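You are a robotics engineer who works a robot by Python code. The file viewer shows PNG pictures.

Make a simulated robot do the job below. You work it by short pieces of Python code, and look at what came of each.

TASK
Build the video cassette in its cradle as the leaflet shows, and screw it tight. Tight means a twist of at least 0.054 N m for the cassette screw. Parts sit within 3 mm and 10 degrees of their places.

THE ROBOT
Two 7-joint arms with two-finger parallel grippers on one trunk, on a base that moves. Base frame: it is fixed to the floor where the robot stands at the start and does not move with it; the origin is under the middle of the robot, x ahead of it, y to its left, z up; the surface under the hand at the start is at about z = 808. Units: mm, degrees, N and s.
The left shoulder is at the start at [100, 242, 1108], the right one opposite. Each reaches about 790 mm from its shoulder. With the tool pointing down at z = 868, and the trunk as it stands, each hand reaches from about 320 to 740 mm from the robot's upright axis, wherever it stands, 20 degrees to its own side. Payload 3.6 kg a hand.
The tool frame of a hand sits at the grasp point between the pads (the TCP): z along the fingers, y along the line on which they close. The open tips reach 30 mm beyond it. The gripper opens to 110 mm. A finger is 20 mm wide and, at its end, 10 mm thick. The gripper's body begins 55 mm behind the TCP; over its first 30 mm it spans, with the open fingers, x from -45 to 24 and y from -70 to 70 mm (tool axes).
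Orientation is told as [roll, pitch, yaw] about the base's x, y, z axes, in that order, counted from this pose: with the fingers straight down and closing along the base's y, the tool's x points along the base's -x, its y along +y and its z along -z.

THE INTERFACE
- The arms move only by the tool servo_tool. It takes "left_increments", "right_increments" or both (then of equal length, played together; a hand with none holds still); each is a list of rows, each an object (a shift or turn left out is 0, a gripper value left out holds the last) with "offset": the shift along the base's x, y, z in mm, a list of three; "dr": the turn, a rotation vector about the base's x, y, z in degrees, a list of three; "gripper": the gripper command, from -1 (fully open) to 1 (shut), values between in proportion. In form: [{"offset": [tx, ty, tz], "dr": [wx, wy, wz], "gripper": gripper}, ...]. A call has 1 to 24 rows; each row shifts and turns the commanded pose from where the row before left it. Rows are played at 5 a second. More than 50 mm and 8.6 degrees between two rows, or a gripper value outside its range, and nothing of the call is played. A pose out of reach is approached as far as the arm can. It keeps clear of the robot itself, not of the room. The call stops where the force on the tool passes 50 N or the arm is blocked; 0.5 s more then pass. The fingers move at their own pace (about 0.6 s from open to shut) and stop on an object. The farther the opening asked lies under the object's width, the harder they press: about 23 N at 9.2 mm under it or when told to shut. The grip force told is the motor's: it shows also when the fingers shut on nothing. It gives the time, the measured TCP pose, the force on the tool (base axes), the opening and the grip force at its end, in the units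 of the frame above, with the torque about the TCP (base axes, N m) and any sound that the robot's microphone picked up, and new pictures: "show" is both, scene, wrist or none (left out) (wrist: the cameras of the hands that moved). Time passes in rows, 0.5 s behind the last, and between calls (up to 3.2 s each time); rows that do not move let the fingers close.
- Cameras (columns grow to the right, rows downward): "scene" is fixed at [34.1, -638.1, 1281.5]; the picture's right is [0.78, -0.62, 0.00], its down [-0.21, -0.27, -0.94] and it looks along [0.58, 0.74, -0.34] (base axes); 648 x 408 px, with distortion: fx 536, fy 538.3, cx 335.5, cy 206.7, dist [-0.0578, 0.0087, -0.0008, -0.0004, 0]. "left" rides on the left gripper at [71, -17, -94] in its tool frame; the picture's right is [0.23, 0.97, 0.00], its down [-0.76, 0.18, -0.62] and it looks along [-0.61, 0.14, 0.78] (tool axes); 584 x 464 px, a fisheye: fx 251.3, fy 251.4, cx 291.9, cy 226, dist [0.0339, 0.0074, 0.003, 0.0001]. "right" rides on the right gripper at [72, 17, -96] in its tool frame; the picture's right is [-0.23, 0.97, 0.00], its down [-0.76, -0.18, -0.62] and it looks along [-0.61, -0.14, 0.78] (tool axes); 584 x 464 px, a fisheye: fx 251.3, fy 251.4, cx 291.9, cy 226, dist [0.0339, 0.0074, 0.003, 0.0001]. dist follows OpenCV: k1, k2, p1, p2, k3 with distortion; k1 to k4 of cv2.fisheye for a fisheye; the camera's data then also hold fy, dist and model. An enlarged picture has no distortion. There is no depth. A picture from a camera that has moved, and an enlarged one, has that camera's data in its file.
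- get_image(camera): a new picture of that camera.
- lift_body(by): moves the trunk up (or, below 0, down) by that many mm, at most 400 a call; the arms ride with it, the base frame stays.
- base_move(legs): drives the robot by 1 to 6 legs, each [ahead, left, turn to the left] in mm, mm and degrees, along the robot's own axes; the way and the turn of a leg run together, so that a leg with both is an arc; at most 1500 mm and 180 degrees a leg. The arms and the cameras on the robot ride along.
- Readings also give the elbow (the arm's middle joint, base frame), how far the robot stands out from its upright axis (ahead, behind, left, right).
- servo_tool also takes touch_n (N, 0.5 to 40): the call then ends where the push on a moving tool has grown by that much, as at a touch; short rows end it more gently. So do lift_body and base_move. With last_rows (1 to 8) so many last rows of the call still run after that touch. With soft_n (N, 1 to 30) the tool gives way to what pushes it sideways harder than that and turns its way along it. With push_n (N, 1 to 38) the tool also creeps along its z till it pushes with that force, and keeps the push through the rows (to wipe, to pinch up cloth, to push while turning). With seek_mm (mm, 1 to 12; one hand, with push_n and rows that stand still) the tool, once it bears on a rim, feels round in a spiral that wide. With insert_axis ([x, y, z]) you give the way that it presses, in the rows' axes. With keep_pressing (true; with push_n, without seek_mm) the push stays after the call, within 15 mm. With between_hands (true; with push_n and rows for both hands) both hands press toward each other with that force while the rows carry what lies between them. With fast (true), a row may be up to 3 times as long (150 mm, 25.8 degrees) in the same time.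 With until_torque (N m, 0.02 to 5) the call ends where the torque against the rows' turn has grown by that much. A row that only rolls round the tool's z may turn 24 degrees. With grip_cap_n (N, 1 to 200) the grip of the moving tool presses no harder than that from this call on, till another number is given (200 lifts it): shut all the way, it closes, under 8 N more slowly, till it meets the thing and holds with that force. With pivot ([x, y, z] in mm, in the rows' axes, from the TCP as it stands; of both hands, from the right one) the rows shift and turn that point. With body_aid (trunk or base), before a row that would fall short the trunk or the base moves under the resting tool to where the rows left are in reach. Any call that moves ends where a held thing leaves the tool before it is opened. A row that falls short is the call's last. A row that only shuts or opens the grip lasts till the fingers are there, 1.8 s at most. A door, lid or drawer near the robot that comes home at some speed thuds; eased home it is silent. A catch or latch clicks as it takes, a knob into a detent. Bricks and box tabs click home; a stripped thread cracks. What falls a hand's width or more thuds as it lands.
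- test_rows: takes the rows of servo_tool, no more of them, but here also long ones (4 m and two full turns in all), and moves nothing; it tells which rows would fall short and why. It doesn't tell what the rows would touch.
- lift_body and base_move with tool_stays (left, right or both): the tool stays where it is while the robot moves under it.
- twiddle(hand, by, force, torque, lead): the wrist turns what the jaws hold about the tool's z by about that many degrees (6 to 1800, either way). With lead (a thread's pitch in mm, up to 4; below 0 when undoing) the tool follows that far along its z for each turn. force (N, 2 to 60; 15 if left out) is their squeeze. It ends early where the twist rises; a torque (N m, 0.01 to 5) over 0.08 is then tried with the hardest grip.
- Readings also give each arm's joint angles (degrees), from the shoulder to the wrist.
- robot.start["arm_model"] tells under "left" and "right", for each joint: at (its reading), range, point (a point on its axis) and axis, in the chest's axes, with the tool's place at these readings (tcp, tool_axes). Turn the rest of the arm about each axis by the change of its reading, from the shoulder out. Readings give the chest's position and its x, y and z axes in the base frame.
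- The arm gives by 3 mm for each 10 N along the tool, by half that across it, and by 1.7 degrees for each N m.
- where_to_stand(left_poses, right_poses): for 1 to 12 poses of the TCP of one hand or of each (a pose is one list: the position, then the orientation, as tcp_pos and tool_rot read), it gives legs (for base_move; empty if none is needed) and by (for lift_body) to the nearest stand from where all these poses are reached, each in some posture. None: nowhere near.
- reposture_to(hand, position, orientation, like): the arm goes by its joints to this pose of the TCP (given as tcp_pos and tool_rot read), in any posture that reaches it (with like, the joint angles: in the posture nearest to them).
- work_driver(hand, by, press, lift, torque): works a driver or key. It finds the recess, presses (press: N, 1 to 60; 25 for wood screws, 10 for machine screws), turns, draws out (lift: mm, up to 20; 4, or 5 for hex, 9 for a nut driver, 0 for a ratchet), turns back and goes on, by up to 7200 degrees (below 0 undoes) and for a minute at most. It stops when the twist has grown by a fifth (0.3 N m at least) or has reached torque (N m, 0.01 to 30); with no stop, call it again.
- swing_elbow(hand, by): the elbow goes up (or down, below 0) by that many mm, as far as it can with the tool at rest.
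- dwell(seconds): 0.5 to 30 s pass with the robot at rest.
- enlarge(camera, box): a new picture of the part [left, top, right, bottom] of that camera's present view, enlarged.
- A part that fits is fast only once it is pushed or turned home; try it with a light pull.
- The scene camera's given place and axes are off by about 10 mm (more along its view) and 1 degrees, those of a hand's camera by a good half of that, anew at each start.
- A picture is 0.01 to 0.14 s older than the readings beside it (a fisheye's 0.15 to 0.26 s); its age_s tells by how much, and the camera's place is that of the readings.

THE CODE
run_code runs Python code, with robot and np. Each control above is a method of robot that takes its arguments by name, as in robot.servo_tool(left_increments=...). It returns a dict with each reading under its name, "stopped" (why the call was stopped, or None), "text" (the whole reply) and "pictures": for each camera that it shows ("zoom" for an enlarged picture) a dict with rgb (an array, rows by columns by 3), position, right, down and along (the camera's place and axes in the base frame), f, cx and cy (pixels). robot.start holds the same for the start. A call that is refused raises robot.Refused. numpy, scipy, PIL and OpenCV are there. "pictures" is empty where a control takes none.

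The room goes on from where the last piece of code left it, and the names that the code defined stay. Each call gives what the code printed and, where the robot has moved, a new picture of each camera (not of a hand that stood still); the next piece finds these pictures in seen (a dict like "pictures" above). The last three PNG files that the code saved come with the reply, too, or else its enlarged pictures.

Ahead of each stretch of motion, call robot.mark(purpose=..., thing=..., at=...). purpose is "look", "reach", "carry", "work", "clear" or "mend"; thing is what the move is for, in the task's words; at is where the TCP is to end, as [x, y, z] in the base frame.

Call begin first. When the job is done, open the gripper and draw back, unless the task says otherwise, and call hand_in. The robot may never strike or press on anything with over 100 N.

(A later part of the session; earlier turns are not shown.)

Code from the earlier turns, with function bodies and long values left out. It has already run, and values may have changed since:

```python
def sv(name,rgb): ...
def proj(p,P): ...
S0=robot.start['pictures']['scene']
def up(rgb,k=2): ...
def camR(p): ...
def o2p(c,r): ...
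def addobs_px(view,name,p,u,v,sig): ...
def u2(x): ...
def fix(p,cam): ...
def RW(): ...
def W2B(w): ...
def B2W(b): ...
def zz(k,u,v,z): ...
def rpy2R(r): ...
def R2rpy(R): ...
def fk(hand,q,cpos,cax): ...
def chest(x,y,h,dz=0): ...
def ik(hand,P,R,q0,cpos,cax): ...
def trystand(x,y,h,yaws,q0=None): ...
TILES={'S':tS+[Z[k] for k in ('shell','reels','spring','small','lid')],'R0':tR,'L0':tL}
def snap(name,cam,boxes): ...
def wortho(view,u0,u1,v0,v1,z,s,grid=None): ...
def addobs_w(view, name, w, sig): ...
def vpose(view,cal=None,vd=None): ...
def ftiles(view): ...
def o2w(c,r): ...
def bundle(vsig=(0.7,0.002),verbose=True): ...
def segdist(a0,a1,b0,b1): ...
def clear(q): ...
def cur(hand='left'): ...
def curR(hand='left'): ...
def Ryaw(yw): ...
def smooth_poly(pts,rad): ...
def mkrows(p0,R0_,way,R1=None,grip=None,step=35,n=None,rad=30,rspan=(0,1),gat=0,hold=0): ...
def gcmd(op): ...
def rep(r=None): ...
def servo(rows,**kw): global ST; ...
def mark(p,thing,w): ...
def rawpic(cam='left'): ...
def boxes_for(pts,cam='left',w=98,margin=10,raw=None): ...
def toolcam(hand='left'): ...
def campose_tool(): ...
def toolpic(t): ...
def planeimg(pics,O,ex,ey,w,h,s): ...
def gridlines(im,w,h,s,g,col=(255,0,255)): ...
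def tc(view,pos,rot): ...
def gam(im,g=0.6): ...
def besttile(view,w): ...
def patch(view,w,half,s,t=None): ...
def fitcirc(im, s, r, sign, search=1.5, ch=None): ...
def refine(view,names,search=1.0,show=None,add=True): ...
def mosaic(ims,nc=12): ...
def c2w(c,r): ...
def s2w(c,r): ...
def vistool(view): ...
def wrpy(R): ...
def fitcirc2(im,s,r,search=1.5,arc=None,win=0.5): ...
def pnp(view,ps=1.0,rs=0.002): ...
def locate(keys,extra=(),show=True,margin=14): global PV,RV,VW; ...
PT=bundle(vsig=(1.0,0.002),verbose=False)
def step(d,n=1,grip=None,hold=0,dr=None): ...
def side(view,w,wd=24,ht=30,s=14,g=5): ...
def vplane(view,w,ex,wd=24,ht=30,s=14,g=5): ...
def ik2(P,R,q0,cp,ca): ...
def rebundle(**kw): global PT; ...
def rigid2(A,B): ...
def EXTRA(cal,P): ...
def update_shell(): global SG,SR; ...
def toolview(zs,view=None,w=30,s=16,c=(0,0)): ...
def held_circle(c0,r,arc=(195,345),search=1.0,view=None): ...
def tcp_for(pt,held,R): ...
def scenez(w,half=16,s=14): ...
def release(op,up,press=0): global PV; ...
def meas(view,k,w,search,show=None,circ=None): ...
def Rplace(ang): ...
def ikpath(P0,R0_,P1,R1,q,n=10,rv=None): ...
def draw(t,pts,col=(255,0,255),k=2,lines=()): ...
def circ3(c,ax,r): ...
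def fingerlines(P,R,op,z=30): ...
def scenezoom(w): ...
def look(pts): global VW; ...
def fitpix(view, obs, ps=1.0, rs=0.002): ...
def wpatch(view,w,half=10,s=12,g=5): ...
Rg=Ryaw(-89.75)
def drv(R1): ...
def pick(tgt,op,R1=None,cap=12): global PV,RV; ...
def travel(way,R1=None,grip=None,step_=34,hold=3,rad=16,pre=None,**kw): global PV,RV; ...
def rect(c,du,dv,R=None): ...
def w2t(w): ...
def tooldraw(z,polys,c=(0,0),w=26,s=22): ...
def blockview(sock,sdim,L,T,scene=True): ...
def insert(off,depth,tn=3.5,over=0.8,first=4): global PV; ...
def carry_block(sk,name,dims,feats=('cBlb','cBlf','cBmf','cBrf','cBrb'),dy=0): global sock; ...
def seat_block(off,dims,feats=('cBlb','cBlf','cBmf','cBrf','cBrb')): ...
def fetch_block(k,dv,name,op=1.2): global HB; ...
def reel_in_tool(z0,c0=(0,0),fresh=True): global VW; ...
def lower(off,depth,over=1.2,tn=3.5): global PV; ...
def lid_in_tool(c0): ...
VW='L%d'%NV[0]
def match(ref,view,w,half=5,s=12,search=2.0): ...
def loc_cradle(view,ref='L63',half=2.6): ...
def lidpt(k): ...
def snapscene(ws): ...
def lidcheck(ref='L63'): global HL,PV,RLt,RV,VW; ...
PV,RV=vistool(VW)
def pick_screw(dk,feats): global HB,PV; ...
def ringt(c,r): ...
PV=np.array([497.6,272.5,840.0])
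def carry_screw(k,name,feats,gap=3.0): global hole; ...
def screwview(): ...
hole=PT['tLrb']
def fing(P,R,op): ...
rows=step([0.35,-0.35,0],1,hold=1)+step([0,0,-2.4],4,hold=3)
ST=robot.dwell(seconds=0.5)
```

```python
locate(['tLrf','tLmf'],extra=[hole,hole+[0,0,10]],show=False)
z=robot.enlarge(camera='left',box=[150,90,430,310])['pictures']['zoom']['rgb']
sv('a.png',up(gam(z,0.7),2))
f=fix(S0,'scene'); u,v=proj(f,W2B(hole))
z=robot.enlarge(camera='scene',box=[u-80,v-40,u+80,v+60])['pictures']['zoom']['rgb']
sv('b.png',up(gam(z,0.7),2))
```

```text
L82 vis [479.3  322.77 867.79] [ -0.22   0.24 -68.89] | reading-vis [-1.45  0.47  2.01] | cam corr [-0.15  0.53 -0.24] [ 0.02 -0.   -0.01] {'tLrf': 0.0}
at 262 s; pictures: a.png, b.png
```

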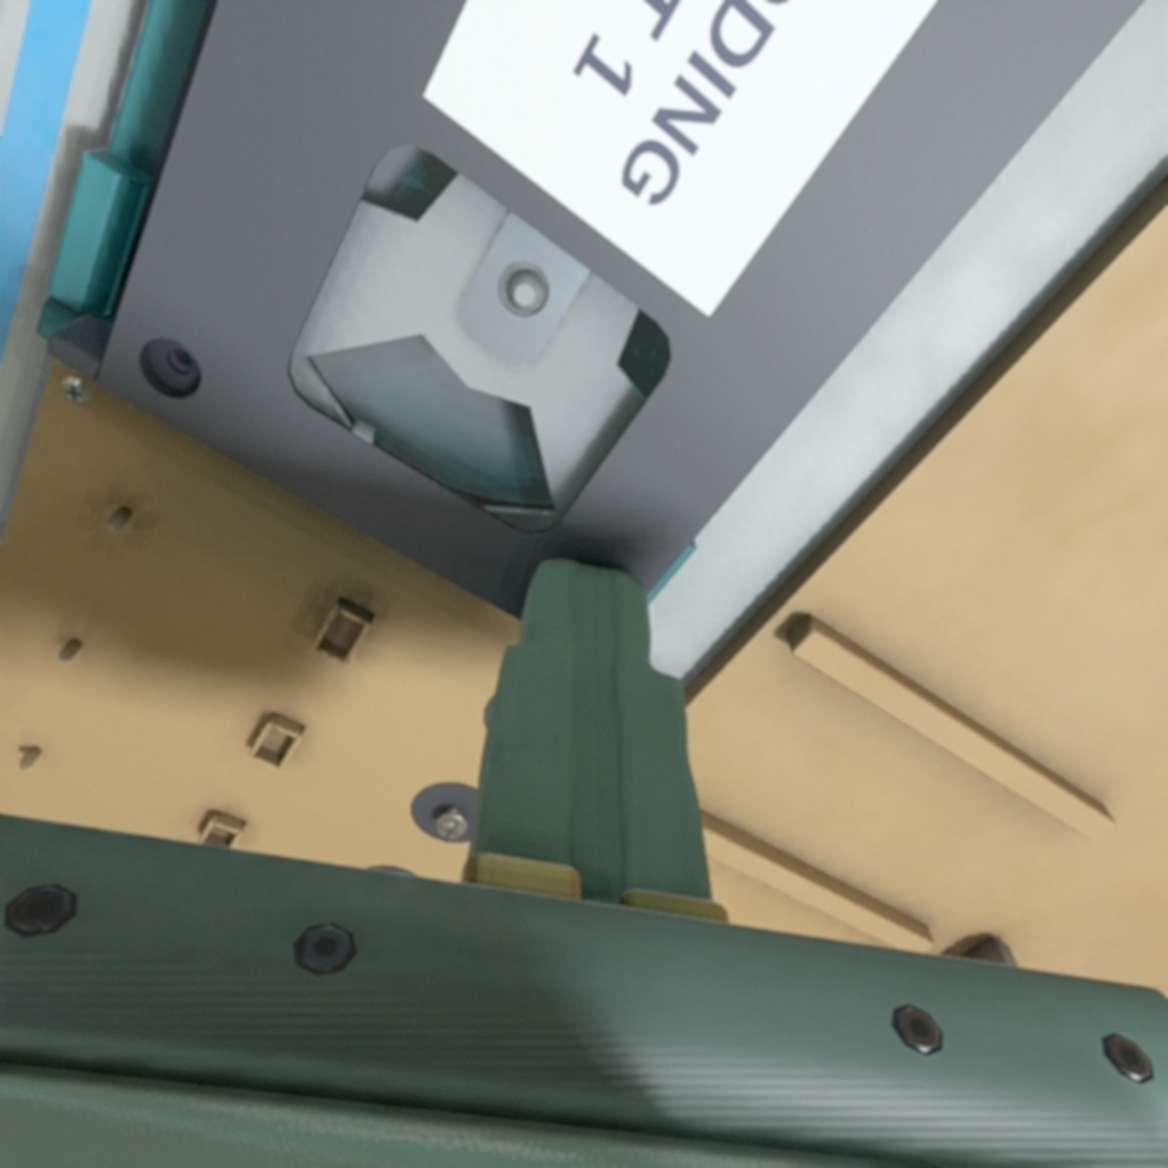

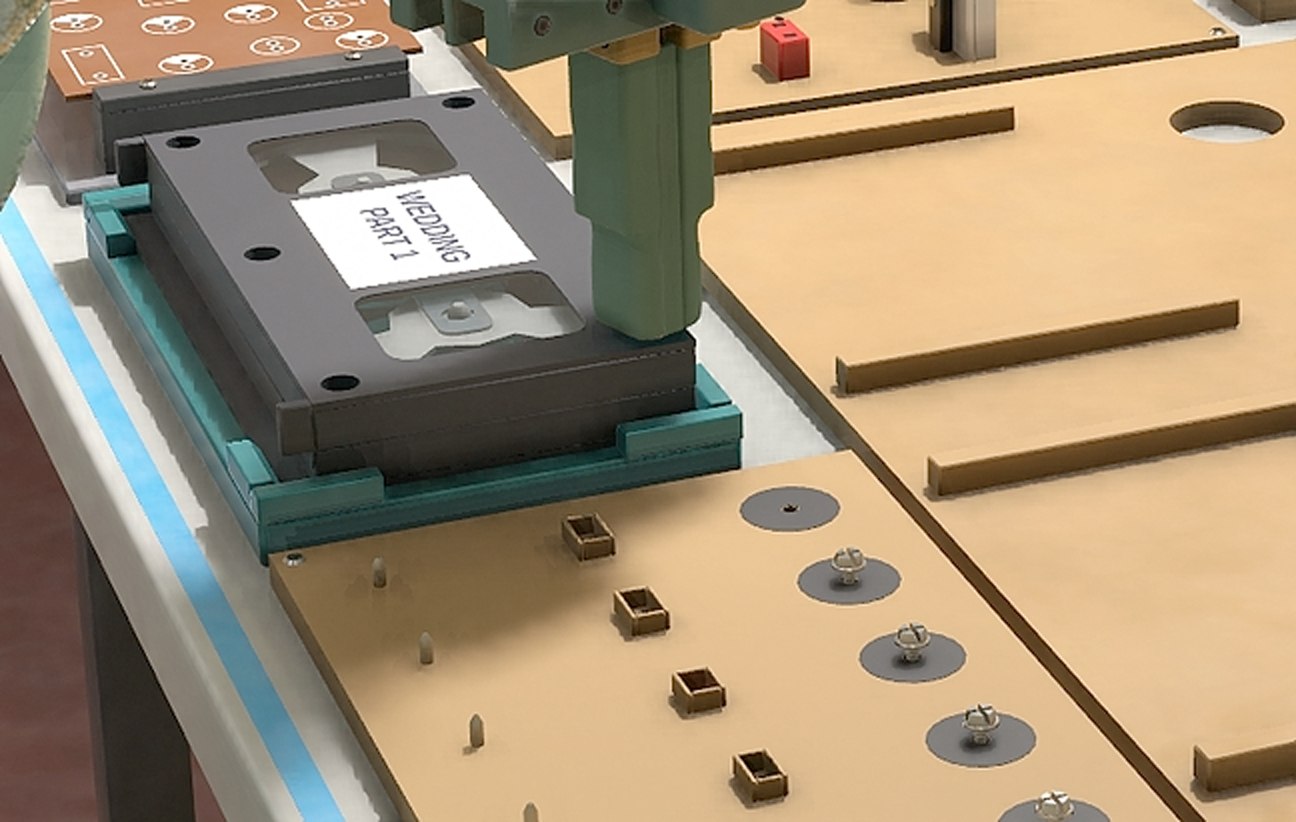

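```python
S=PT['d2']*[1,1,0]+[0,0,812.45]
hov=S+[0,0,38.5]
mark('reach','second screw',S+[0,0,27.7])
travel([[PV[0],PV[1]-10,884],[hov[0],hov[1]+8,880],hov],Rg,grip=gcmd(15),pre=[[0,0,3],[0,0,6]],rad=14,step_=28,hold=4)
locate(['d1','d2','d3','tLrf','tLrb','tLmf'],extra=[S,hole],show=True)
sv('a.png',np.hstack([gam(wortho(VW,hole[0]-10,hole[0]+10,hole[1]-10,hole[1]+10,837.4,28),0.6),scenez(hole+[0,0,2],half=10,s=28)]))
```

```text
t 264.4 W [497.25 231.65 852.1 ] rot [  0.1  -0.1 -89.8] F [-0.52  0.38 -0.5 ] T [ 0.02 -0.    0.01] open 15.2 gf 0.0 stop None
    ["left joints allow a turn about the tool's z of: [210.0, -160.0]"]
   aim [497.55 232.63 850.95]
L83 vis [497.42 232.9  852.41] [  0.17  -0.2  -90.  ] | reading-vis [-0.17 -1.25 -0.31] | cam corr [0.09 1.63 0.48] [-0.14  0.09 -0.3 ] {'d1': 4.4, 'd2': 1.2, 'd3': 0.7, 'tLrf': 1.1, 'tLrb': 3.4}
at 264 s; pictures: scene, left, m.png, a.png
```

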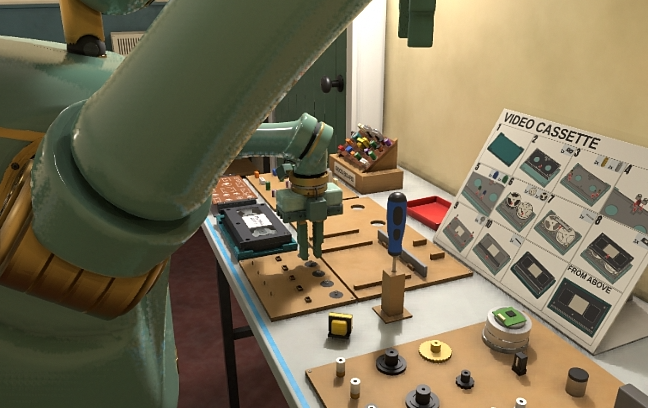

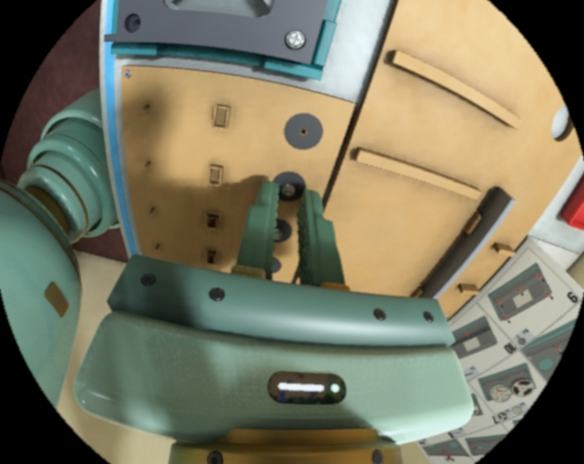

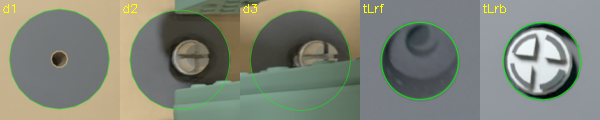

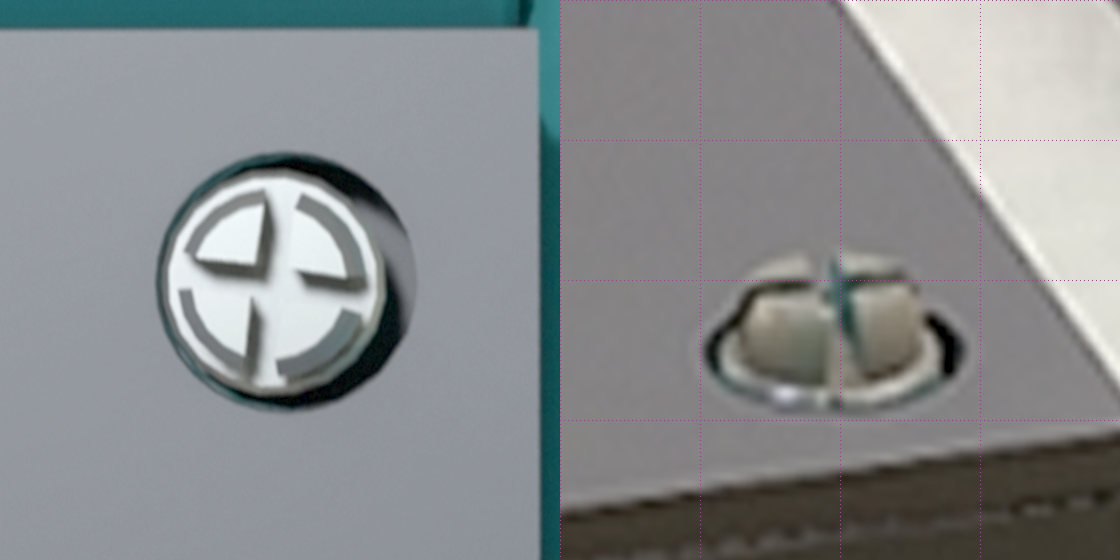

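```python
locate(['d1','d2','d3'],extra=[S],show=False)
c=w2t(S); print('flange in tool',c)
t=scenezoom(S+[0,0,6]); u,v=proj(t,W2B(S+[0,0,6])); u=int(u); v=int(v)
rim=[S+[4*np.cos(a),4*np.sin(a),0] for a in np.linspace(0,2*np.pi,30)]
a=draw(t,[],k=4,lines=fing(PV,RV,15.2)+[rim])[(v-70)*4:(v+62)*4,(u-85)*4:(u+85)*4]
b=tooldraw(c[2],[(ringt(c,4),(0,255,0))],c=(0,0),w=24,s=22)
sv('a.png',np.hstack([a,b]))
```

```text
L84 vis [497.32 232.51 852.09] [  0.2   -0.04 -89.74] | reading-vis [-0.07 -0.86  0.01] | cam corr [-0.45  0.85  0.39] [ 0.    0.01 -0.04] {'d1': 0.0, 'd2': 0.4, 'd3': 0.5}
flange in tool [ 0.14  0.09 39.64]
at 264 s; pictures: a.png
```

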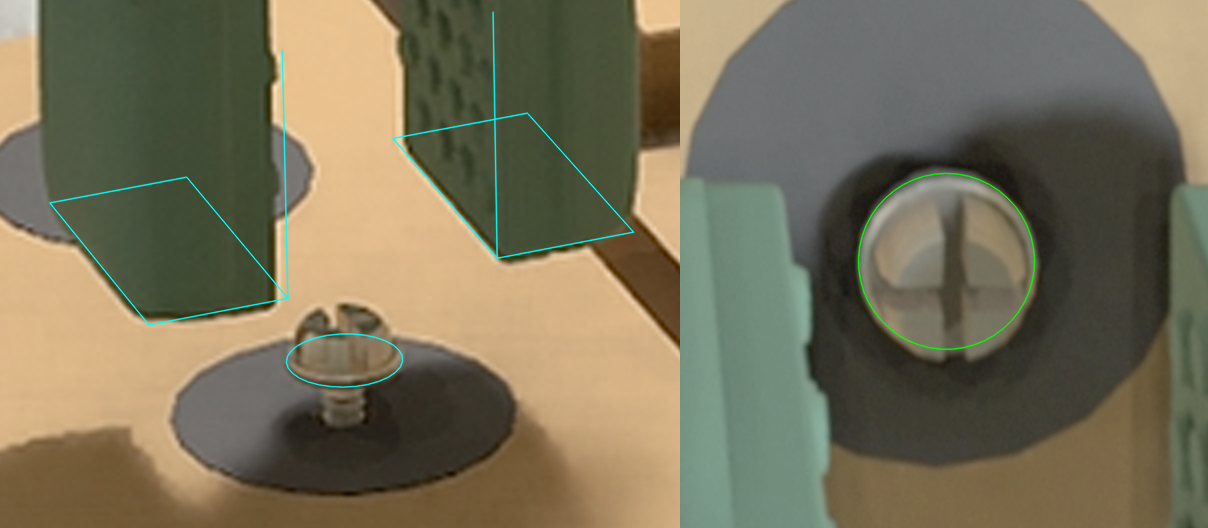

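```python
c=pick_screw('d2',['d1','d2','d3'])
sv('a.png',np.hstack([tooldraw(c[2],[(ringt(c,4),(0,255,0))],c=(0,0),w=24,s=22),scenez(S+[0,0,2],half=12,s=22)]))
for k in ['Lrf','Lmf','Llf','Llb']:
    h=PT['t'+k]; tg=h+[0,0,31]
    print(k,robot.test_rows(left_increments=step([0,0,55],1)+step(tg+[0,0,26]-PV-[0,0,55],1)+step([0,0,-26],1))['text'][:300])
```

```text
pick move [  0.23   0.12 -11.94]
t 266.7 W [497.35 232.09 840.5 ] rot [  0.   -0.2 -89.8] F [-0.28  0.65  0.4 ] T [ 0.02  0.01 -0.01] open 6.9 gf 17.4 stop None
    ["left joints allow a turn about the tool's z of: [210.0, -160.0]"]
L85 vis [497.73 233.13 838.91] [  0.09  -0.05 -89.66] | reading-vis [-0.39 -1.04  1.59] | cam corr [-0.02  0.94 -0.28] [ 0.03 -0.01  0.  ] {'d1': 0.1}
flange in tool [-0.48 -0.23 26.46]
Lrf every row is in reach
Lmf every row is in reach
Llf every row is in reach
Llb every row is in reach
at 267 s; pictures: scene, left, a.png
```

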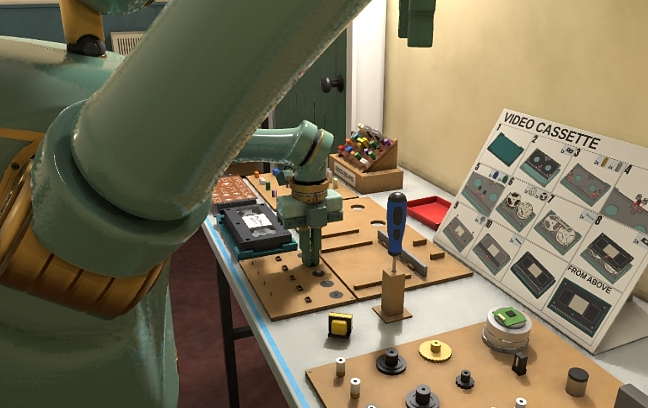

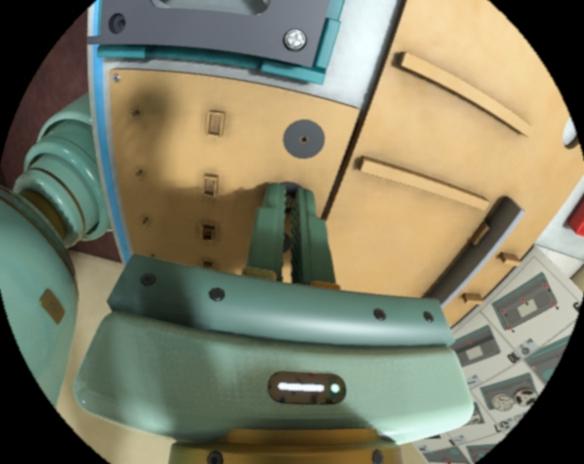

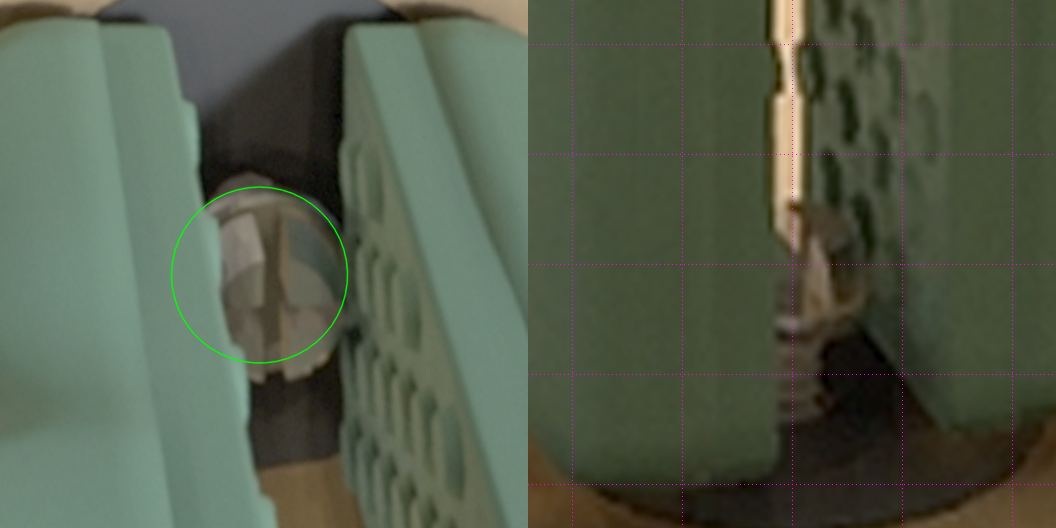

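```python
HF=np.array([-0.1,0.0,27.2]); SL=12.3
PV=np.array([497.6,232.8,839.6])
carry_screw('Lrf','second screw',['tLrf','tLmf','tLrb'],gap=2.5)
```

```text
t 270.6 W [402.2  322.88 879.4 ] rot [  0.   -0.2 -89.8] F [-0.56  0.16  0.7 ] T [-0.02  0.    0.02] open 6.9 gf 17.9 stop None
    ["left joints allow a turn about the tool's z of: [180.0, -160.0]"]
   aim [402.56 322.45 879.42]
L86 vis [403.16 323.76 879.22] [  0.07  -0.06 -89.72] | reading-vis [-0.96 -0.88  0.18] | cam corr [0.16 0.78 0.23] [ 0.02 -0.01 -0.07] {'tLmf': 0.2, 'tLrb': 0.3}
hole in tool [-1.36 -0.66 41.8 ] offset [-0.65 -1.27 -2.3 ]
at 271 s; pictures: scene, left, m.png, a.png
```

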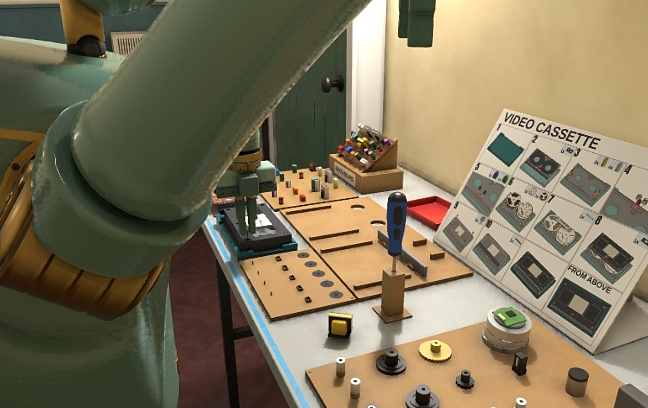

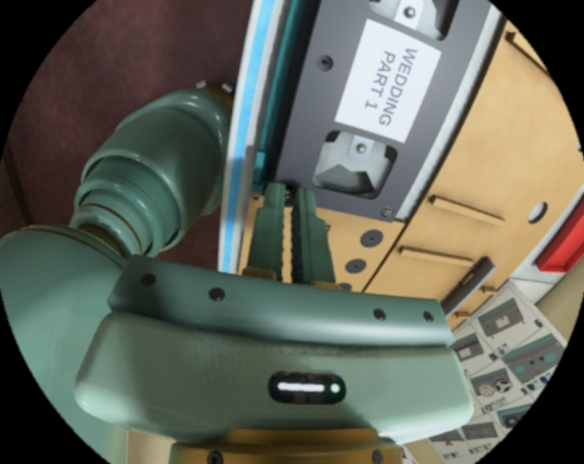

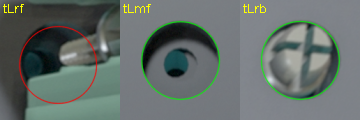

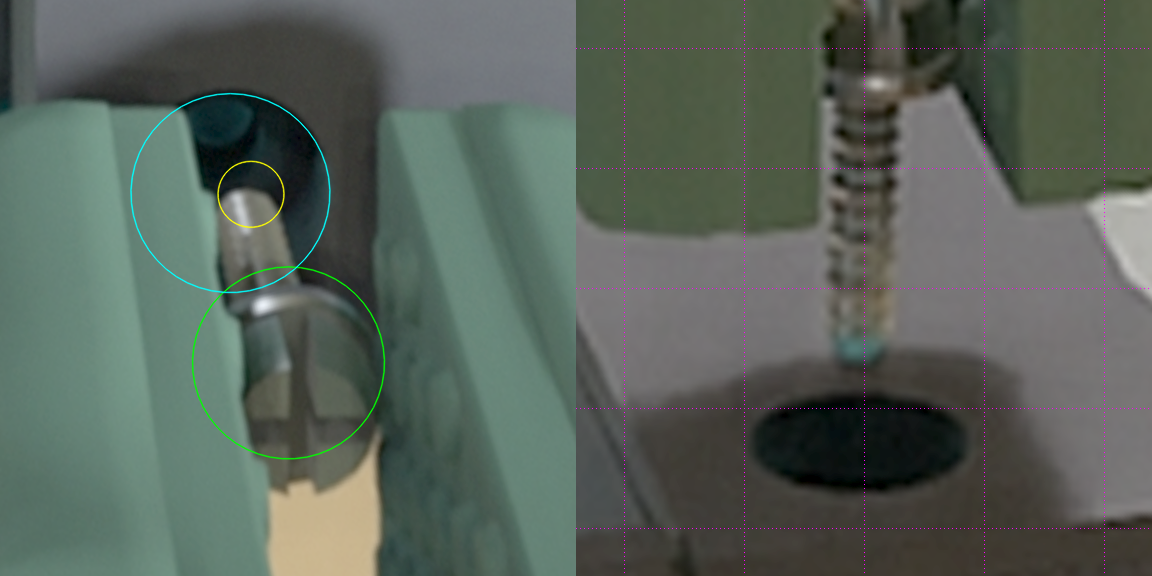

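```python
HF=np.array([0.15,0.0,25.6])
rows=step([-0.35,-1.15,-1.5],1)+step([0,0,-4.5],2)+step([0,0,-4.8],4,hold=3)
servo(rows,touch_n=3.0)
ST=robot.dwell(seconds=0.5); rep()
locate(['tLmf','tLrb'],extra=[hole,hole+[0,0,10]],show=False)
screwview()
```

```text
t 272.4 W [401.09 321.23 872.  ] rot [ -0.1  -0.1 -89.6] F [0.33 0.71 2.9 ] T [0.01 0.03 0.  ] open 6.9 gf 17.9 stop stopped in row 7 (left hand): the force on the tool changed by as much as was asked; the commanded pose now lies on the row's line, as far along as the tool got
    ["left joints allow a turn about the tool's z of: [180.0, -160.0]", "stopped in row 7 (left hand): the force on the tool changed by as much as was asked; the commanded pose now lies on the row's line, as far along as the tool got"]
t 273.0 W [401.09 321.23 872.  ] rot [ -0.1  -0.1 -89.6] F [1.38 0.26 2.6 ] T [ 0.01 -0.01  0.02] open 6.9 gf 18.3 stop None
L87 vis [402.19 322.11 872.02] [  0.15  -0.17 -89.68] | reading-vis [-1.11 -0.87 -0.02] | cam corr [0.46 0.72 0.07] [ 0.02 -0.02  0.  ] {'tLmf': 0.1}
hole in tool [ 0.34  0.27 34.6 ] offset [0.26 0.2  3.3 ]
at 273 s; pictures: scene, left, a.png
```

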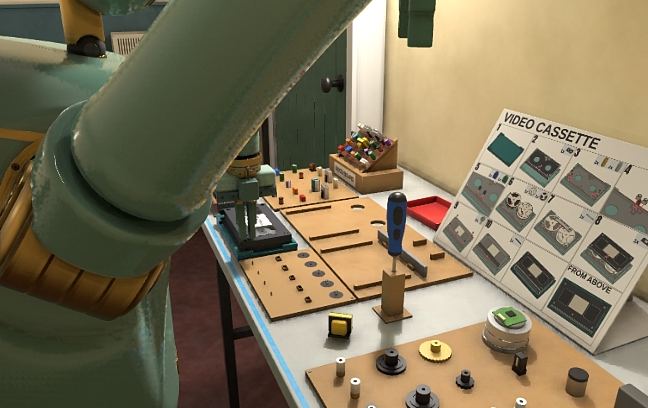

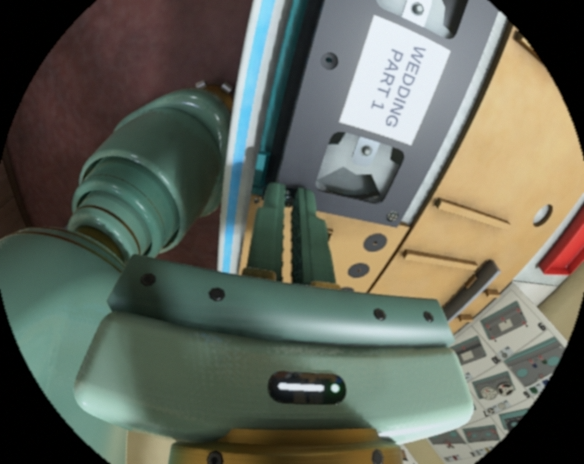

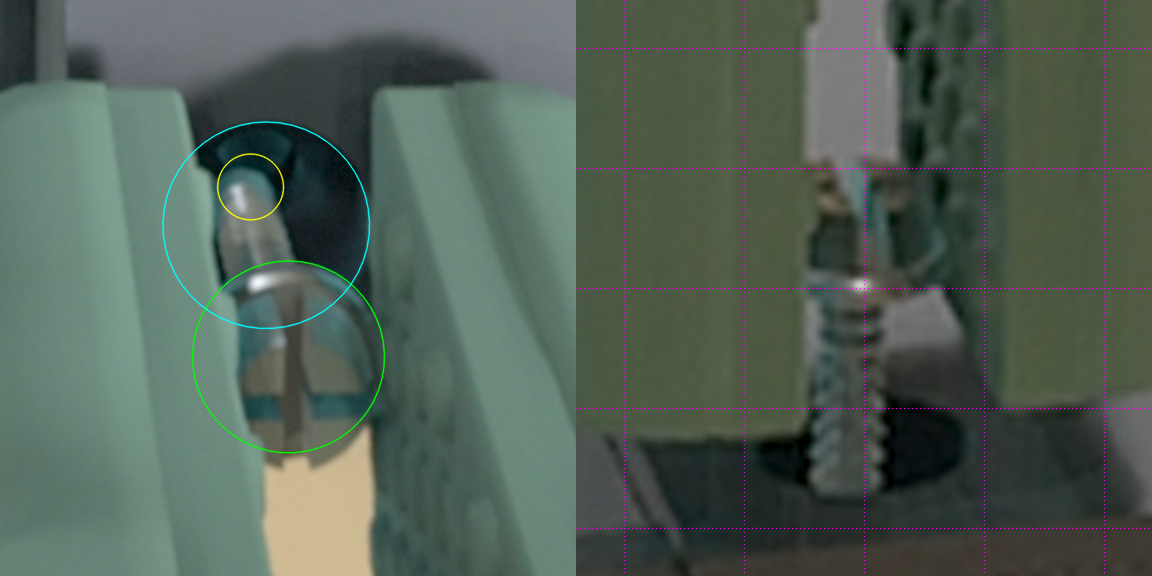

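```python
rows=step([0.45,0.3,0.0],1,hold=1)+step([0,0,-3.6],4,hold=3)
servo(rows,touch_n=4.0)
ST=robot.dwell(seconds=0.5); rep()
locate(['tLmf','tLrb'],extra=[hole,hole+[0,0,10]],show=False)
screwview()
```

```text
t 274.6 W [401.21 320.75 872.3 ] rot [ -0.1  -0.1 -89.6] F [-0.26 -0.59  1.  ] T [ 0.01 -0.01  0.01] open 6.8 gf 17.6 stop stopped in row 6 (left hand): the force on the tool changed by as much as was asked; the commanded pose now lies on the row's line, as far along as the tool got
    ["left joints allow a turn about the tool's z of: [180.0, -160.0]", "stopped in row 6 (left hand): the force on the tool changed by as much as was asked; the commanded pose now lies on the row's line, as far along as the tool got"]
t 275.1 W [401.21 320.75 872.3 ] rot [  0.   -0.3 -89.9] F [-0.61 -0.06  2.1 ] T [0.04 0.03 0.03] open 6.8 gf 17.4 stop None
L88 vis [403.02 322.1  871.26] [ -0.    -0.15 -89.69] | reading-vis [-1.8  -1.35  1.04] | cam corr [0.48 0.82 0.07] [ 0.02 -0.02  0.  ] {'tLmf': 0.1}
hole in tool [ 0.35 -0.45 33.84] offset [-0.46  0.2   4.06]
at 275 s; pictures: scene, a.png
```

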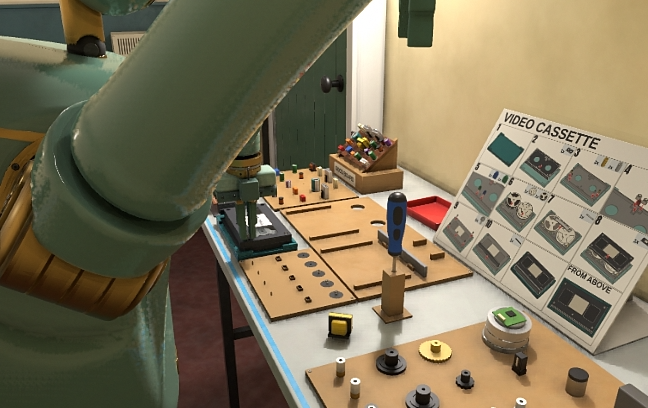

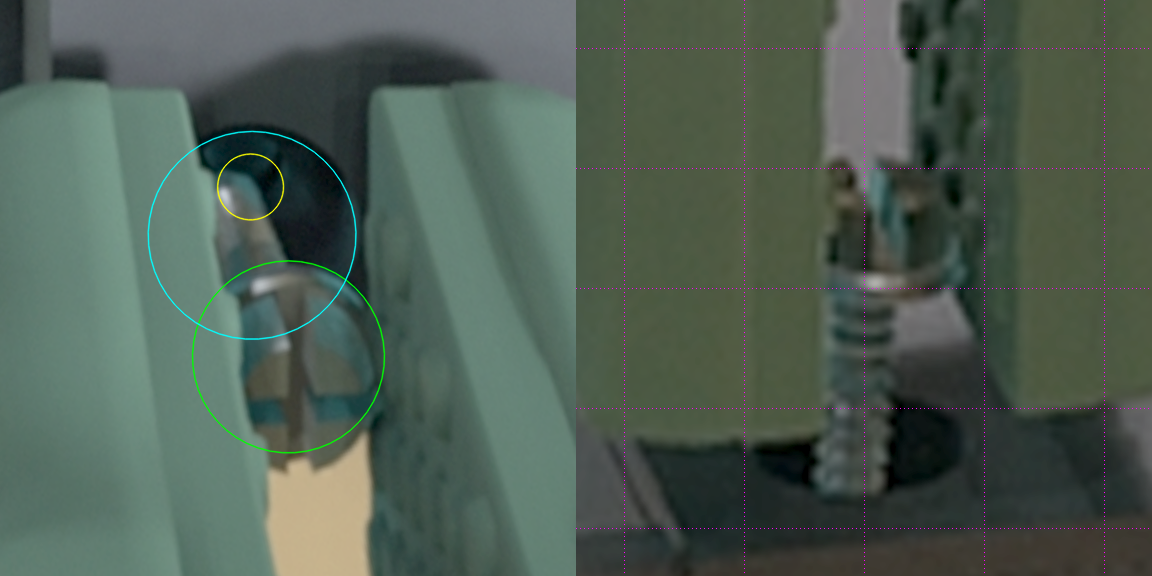

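```python
mark('mend','second screw',PV+[0,0,-3])
servo(step([0,0.35,1.3],1,hold=4))
locate(['tLmf','tLrb'],extra=[hole,hole+[0,0,10]],show=False)
def fine():
    h=w2t(hole); ts=[toolpic(t) for t in TILES[VW]]
    z=h[2]+4.0
    a=gridlines(gam(planeimg(ts,[0,0,z],[0,1,0],[-1,0,0],14,14,44),0.45),14,14,44,1)
    t=scenezoom(hole+[0,0,4]); o=t['position']; P=W2B(hole+[0,0,4]); d=P-o; d[2]=0; d/=np.linalg.norm(d); ex=np.array([d[1],-d[0],0])
    b=gridlines(gam(planeimg([t],P,ex,[0,0,-1],14,14,44),0.5),14,14,44,1)
    print('hole in tool',h); sv('a.png',np.hstack([a,b]))
fine()
```

```text
t 276.2 W [401.8  322.04 873.1 ] rot [  0.   -0.3 -89.9] F [ 0.48  0.13 -0.6 ] T [ 0.    0.02 -0.01] open 6.8 gf 17.4 stop None
    ["left joints allow a turn about the tool's z of: [180.0, -160.0]"]
L89 vis [402.67 322.67 872.74] [  0.06  -0.12 -89.79] | reading-vis [-0.87 -0.63  0.36] | cam corr [0.5  0.54 0.07] [ 0.01 -0.02  0.  ] {'tLmf': 0.1}
hole in tool [-0.24 -0.15 35.32]
at 276 s; pictures: scene, a.png
```

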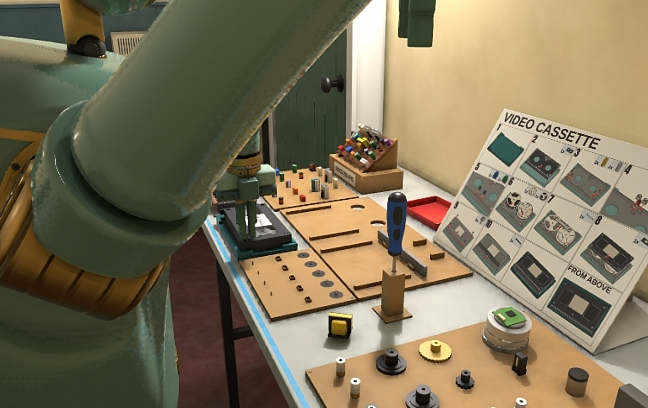

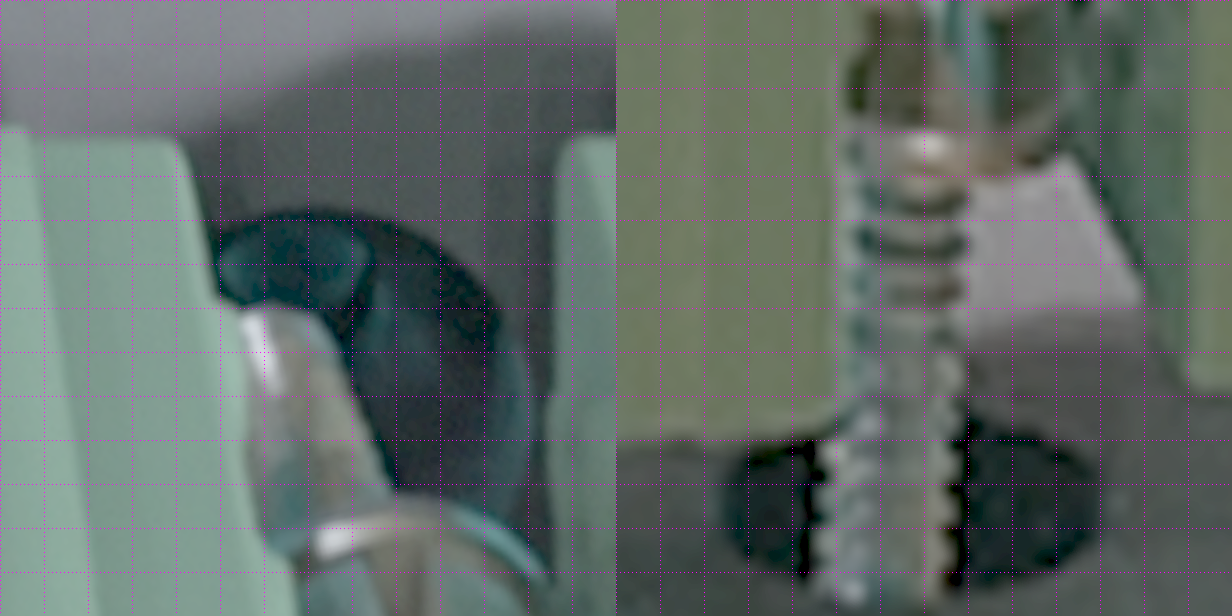

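```python
servo(step([0.7,0.2,0],1,hold=4))
locate(['tLmf','tLrb'],extra=[hole,hole+[0,0,10]],show=False)
fine()
```

```text
t 277.3 W [402.39 320.23 873.6 ] rot [  0.   -0.2 -89.7] F [ 0.54 -0.48 -0.2 ] T [-0.04 -0.05  0.  ] open 6.8 gf 16.9 stop None
    ["left joints allow a turn about the tool's z of: [180.0, -160.0]"]
L90 vis [403.66 322.84 872.81] [  0.14  -0.12 -89.69] | reading-vis [-1.27 -2.6   0.79] | cam corr [1.03 2.16 0.13] [ 0.04 -0.04  0.01] {'tLmf': 0.1}
hole in tool [-0.4  -1.19 35.39]
at 277 s; pictures: scene, a.png
```

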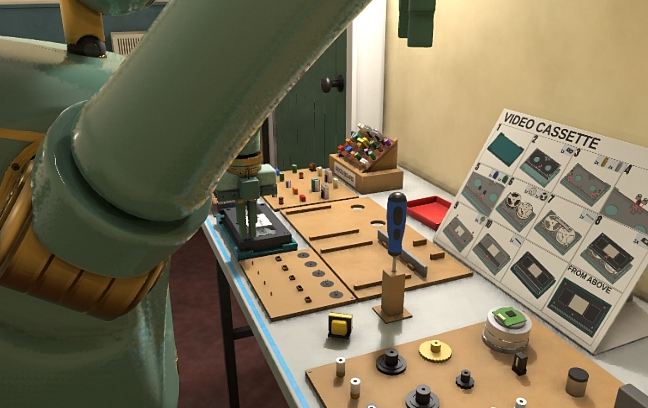

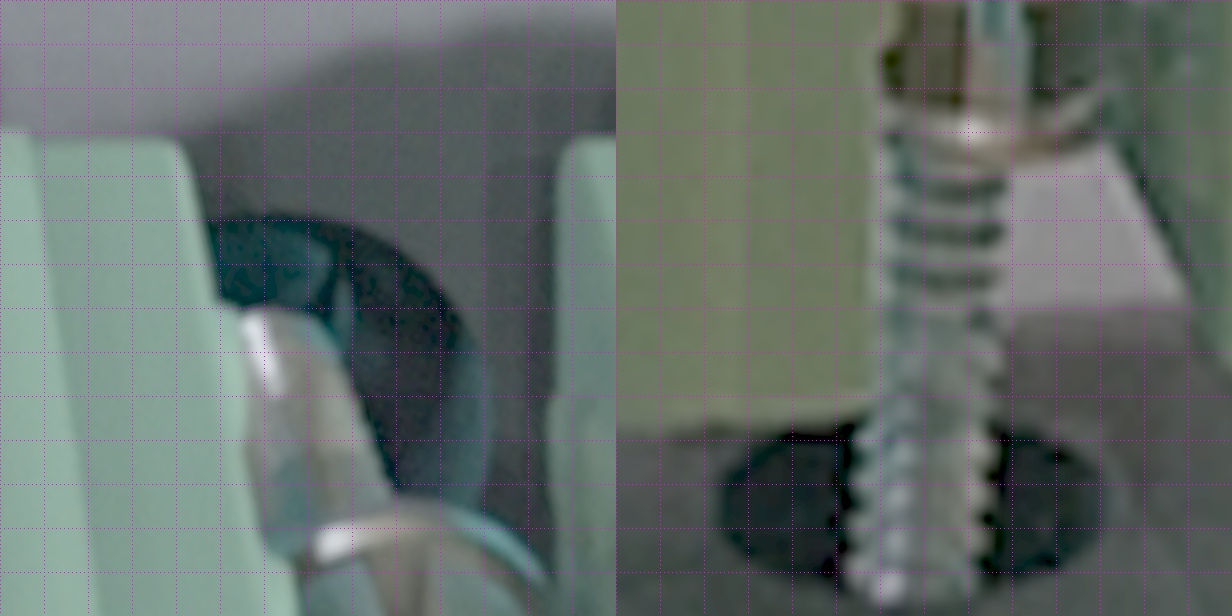

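```python
servo(step([0,0,-4.6],5,hold=3),touch_n=3.5)
ST=robot.dwell(seconds=0.5); rep()
locate(['tLmf','tLrb'],extra=[hole,hole+[0,0,10]],show=False)
fine()
```

```text
t 279.1 W [401.71 321.61 868.2 ] rot [  0.   -0.1 -89.7] F [ 1.01  0.48 -0.8 ] T [ 0.04 -0.02 -0.03] open 6.8 gf 18.0 stop None
    ["left joints allow a turn about the tool's z of: [180.0, -160.0]"]
t 279.6 W [401.71 321.61 868.3 ] rot [  0.   -0.1 -89.8] F [1.34 1.18 0.2 ] T [ 0.04 -0.01 -0.02] open 6.8 gf 17.3 stop None
L91 vis [403.76 323.   867.82] [ -0.02  -0.04 -89.71] | reading-vis [-2.05 -1.4   0.48] | cam corr [0.63 0.54 0.08] [ 0.01 -0.02  0.  ] {'tLmf': 0.1}
hole in tool [-0.62 -1.19 30.4 ]
at 280 s; pictures: scene, left, a.png
```

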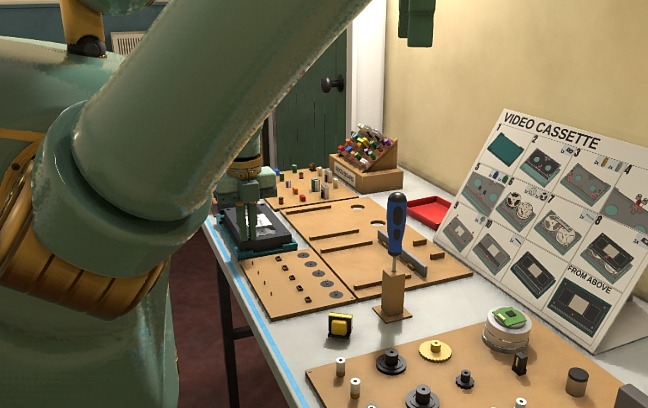

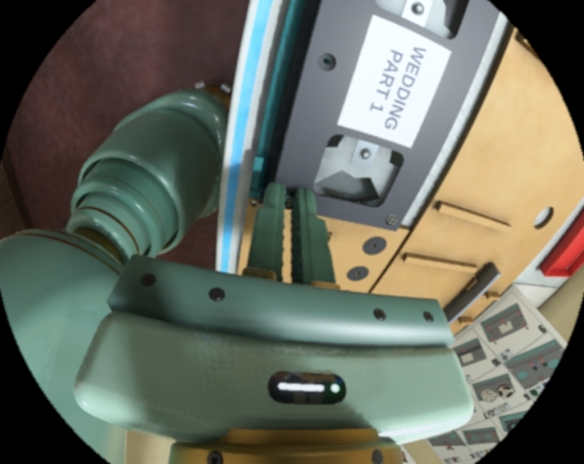

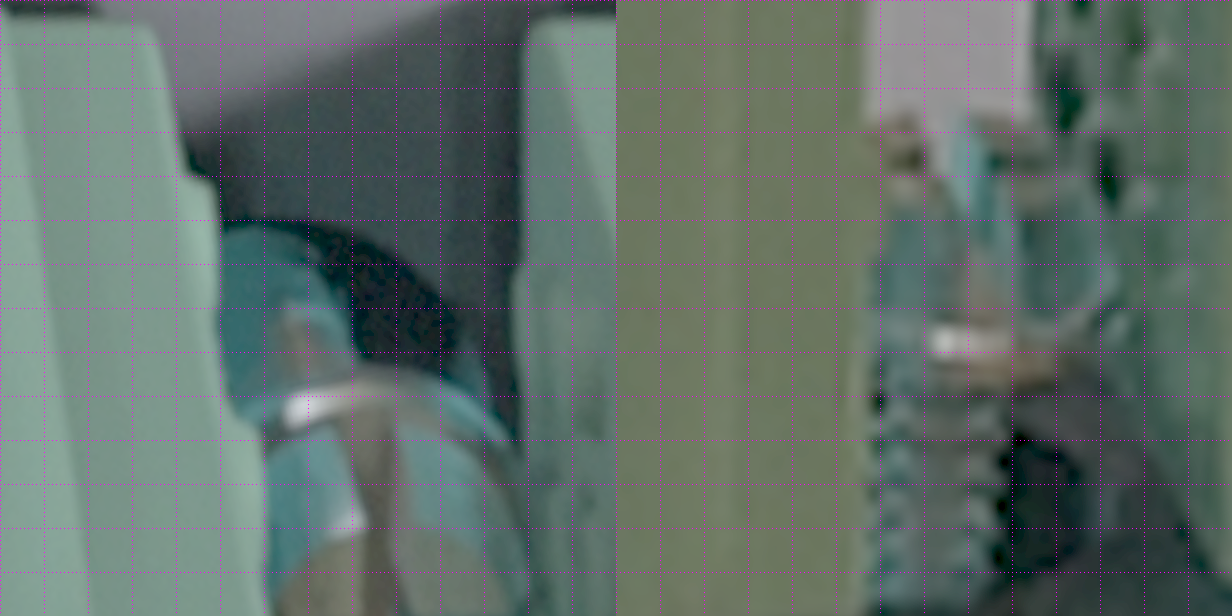

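```python
def next_screw(dk,name,feats,pre_shift=(0,0,0.3),zhov=38.5):
    global PV,S
    mark('clear','screw',PV+[0,0,14])
    servo(step(list(pre_shift),1)+[{'gripper':gcmd(15)}]+step([0,0,0],1)); PV=PV+pre_shift
    S=PT[dk]*[1,1,0]+[0,0,812.45]; hov=S+[0,0,zhov]
    mark('reach',name,S+[0,0,27.7])
    travel([[PV[0]+(hov[0]-PV[0])*0.05,PV[1]-8,886],[hov[0]-(hov[0]-PV[0])*0.1,hov[1]+12,880],hov],Rg,pre=[[0,0,3],[0,0,6]],rad=14,step_=34,hold=4)
    locate(feats,extra=[S],show=False)
    c=w2t(S); print('flange in tool',c)
    t=scenezoom(S+[0,0,6]); u,v=proj(t,W2B(S+[0,0,6])); u=int(u); v=int(v)
    rim=[S+[4*np.cos(a),4*np.sin(a),0] for a in np.linspace(0,2*np.pi,30)]
    a=draw(t,[],k=4,lines=fing(PV,RV,15.2)+[rim])[(v-70)*4:(v+62)*4,(u-85)*4:(u+85)*4]
    b=tooldraw(c[2],[(ringt(c,4),(0,255,0))],c=(0,0),w=24,s=22)
    sv('a.png',np.hstack([a,b])); sv('b.png',scenez(hole+[0,0,2],half=10,s=28))
next_screw('d3','third screw',['d1','d2','d3','d4'],pre_shift=(-0.6,-0.3,0.3))
```

```text
t 280.5 W [402.41 322.1  869.8 ] rot [  0.   -0.2 -89.8] F [-0.34  0.12  0.  ] T [ 0.03 -0.    0.01] open 14.8 gf 0.0 stop None
    ["left joints allow a turn about the tool's z of: [180.0, -160.0]"]
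t 283.6 W [497.09 192.59 853.6 ] rot [  0.   -0.1 -89.8] F [-0.79 -0.93 -0.3 ] T [0.02 0.04 0.03] open 14.8 gf 0.0 stop None
    ["left joints allow a turn about the tool's z of: [210.0, -150.0]"]
   aim [497.71 192.61 850.95]
L92 vis [497.55 192.69 852.58] [  0.1   -0.01 -89.75] | reading-vis [-0.46 -0.1   1.02] | cam corr [-0.    0.44  0.34] [ 0.   -0.    0.02] {'d1': 0.3, 'd2': 0.6, 'd3': 0.2, 'd4': 0.1}
flange in tool [-0.08  0.08 40.13]
at 284 s; pictures: scene, left, a.png, b.png
```

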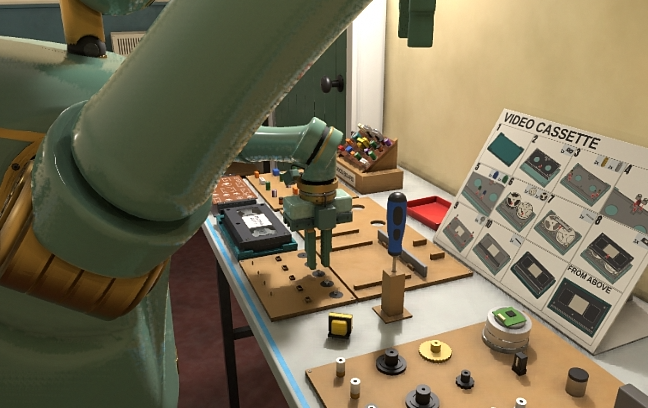

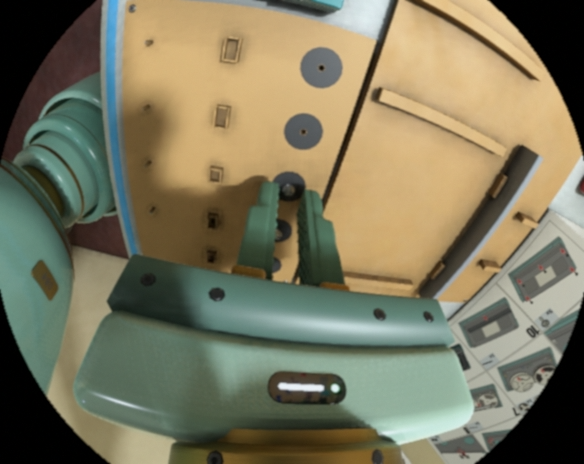

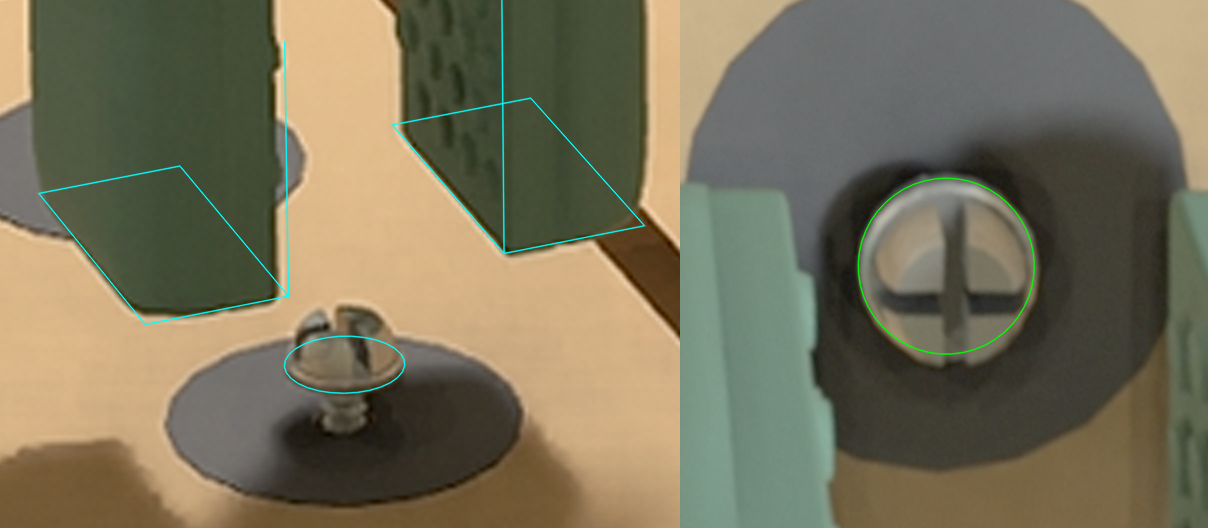

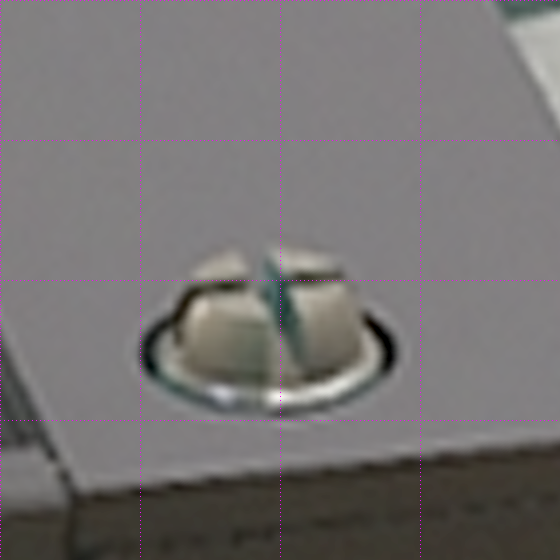

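```python
PV[2]=850.7
c=pick_screw('d3',['d1','d2','d3'])
assert 6<ST['left_opening']<8.2
HF=np.array([0.0,0.0,27.3]); PV=np.array([S[0],S[1],839.9])
carry_screw('Lmf','third screw',['tLlf','tLlb','tLrf','tLrb'],gap=1.8)
sv('b.png',seen['left']['rgb']) if False else None
```

```text
pick move [  0.15  -0.08 -10.55]
t 285.7 W [496.48 191.4  842.8 ] rot [ -0.2  -0.1 -89.8] F [-0.1   0.39  0.6 ] T [ 0.03  0.05 -0.01] open 6.5 gf 18.0 stop None
    ["left joints allow a turn about the tool's z of: [210.0, -150.0]"]
L93 vis [497.3  192.73 840.99] [  0.     0.04 -89.67] | reading-vis [-0.82 -1.34  1.81] | cam corr [0.24 0.69 0.25] [ 0.01 -0.01  0.03] {'d1': 0.2, 'd2': 0.2}
flange in tool [-0.14  0.41 28.54]
t 290.6 W [401.31 407.9  881.3 ] rot [ -0.1  -0.1 -89.8] F [-0.14 -0.24 -0.5 ] T [-0.02  0.03 -0.01] open 6.4 gf 17.5 stop None
    ["left joints allow a turn about the tool's z of: [150.0, -190.0]"]
   aim [403.54 406.86 878.82]
L94 vis [403.49 407.61 879.61] [  0.    -0.03 -89.76] | reading-vis [-2.18  0.3   1.69] | cam corr [0.73 1.74 0.87] [ 0.04 -0.05 -0.01] {'tLlf': 0.2, 'tLlb': 0.2}
hole in tool [-0.72  0.04 42.19] offset [ 0.05 -0.72 -2.59]
at 291 s; pictures: scene, left, m.png, a.png
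```

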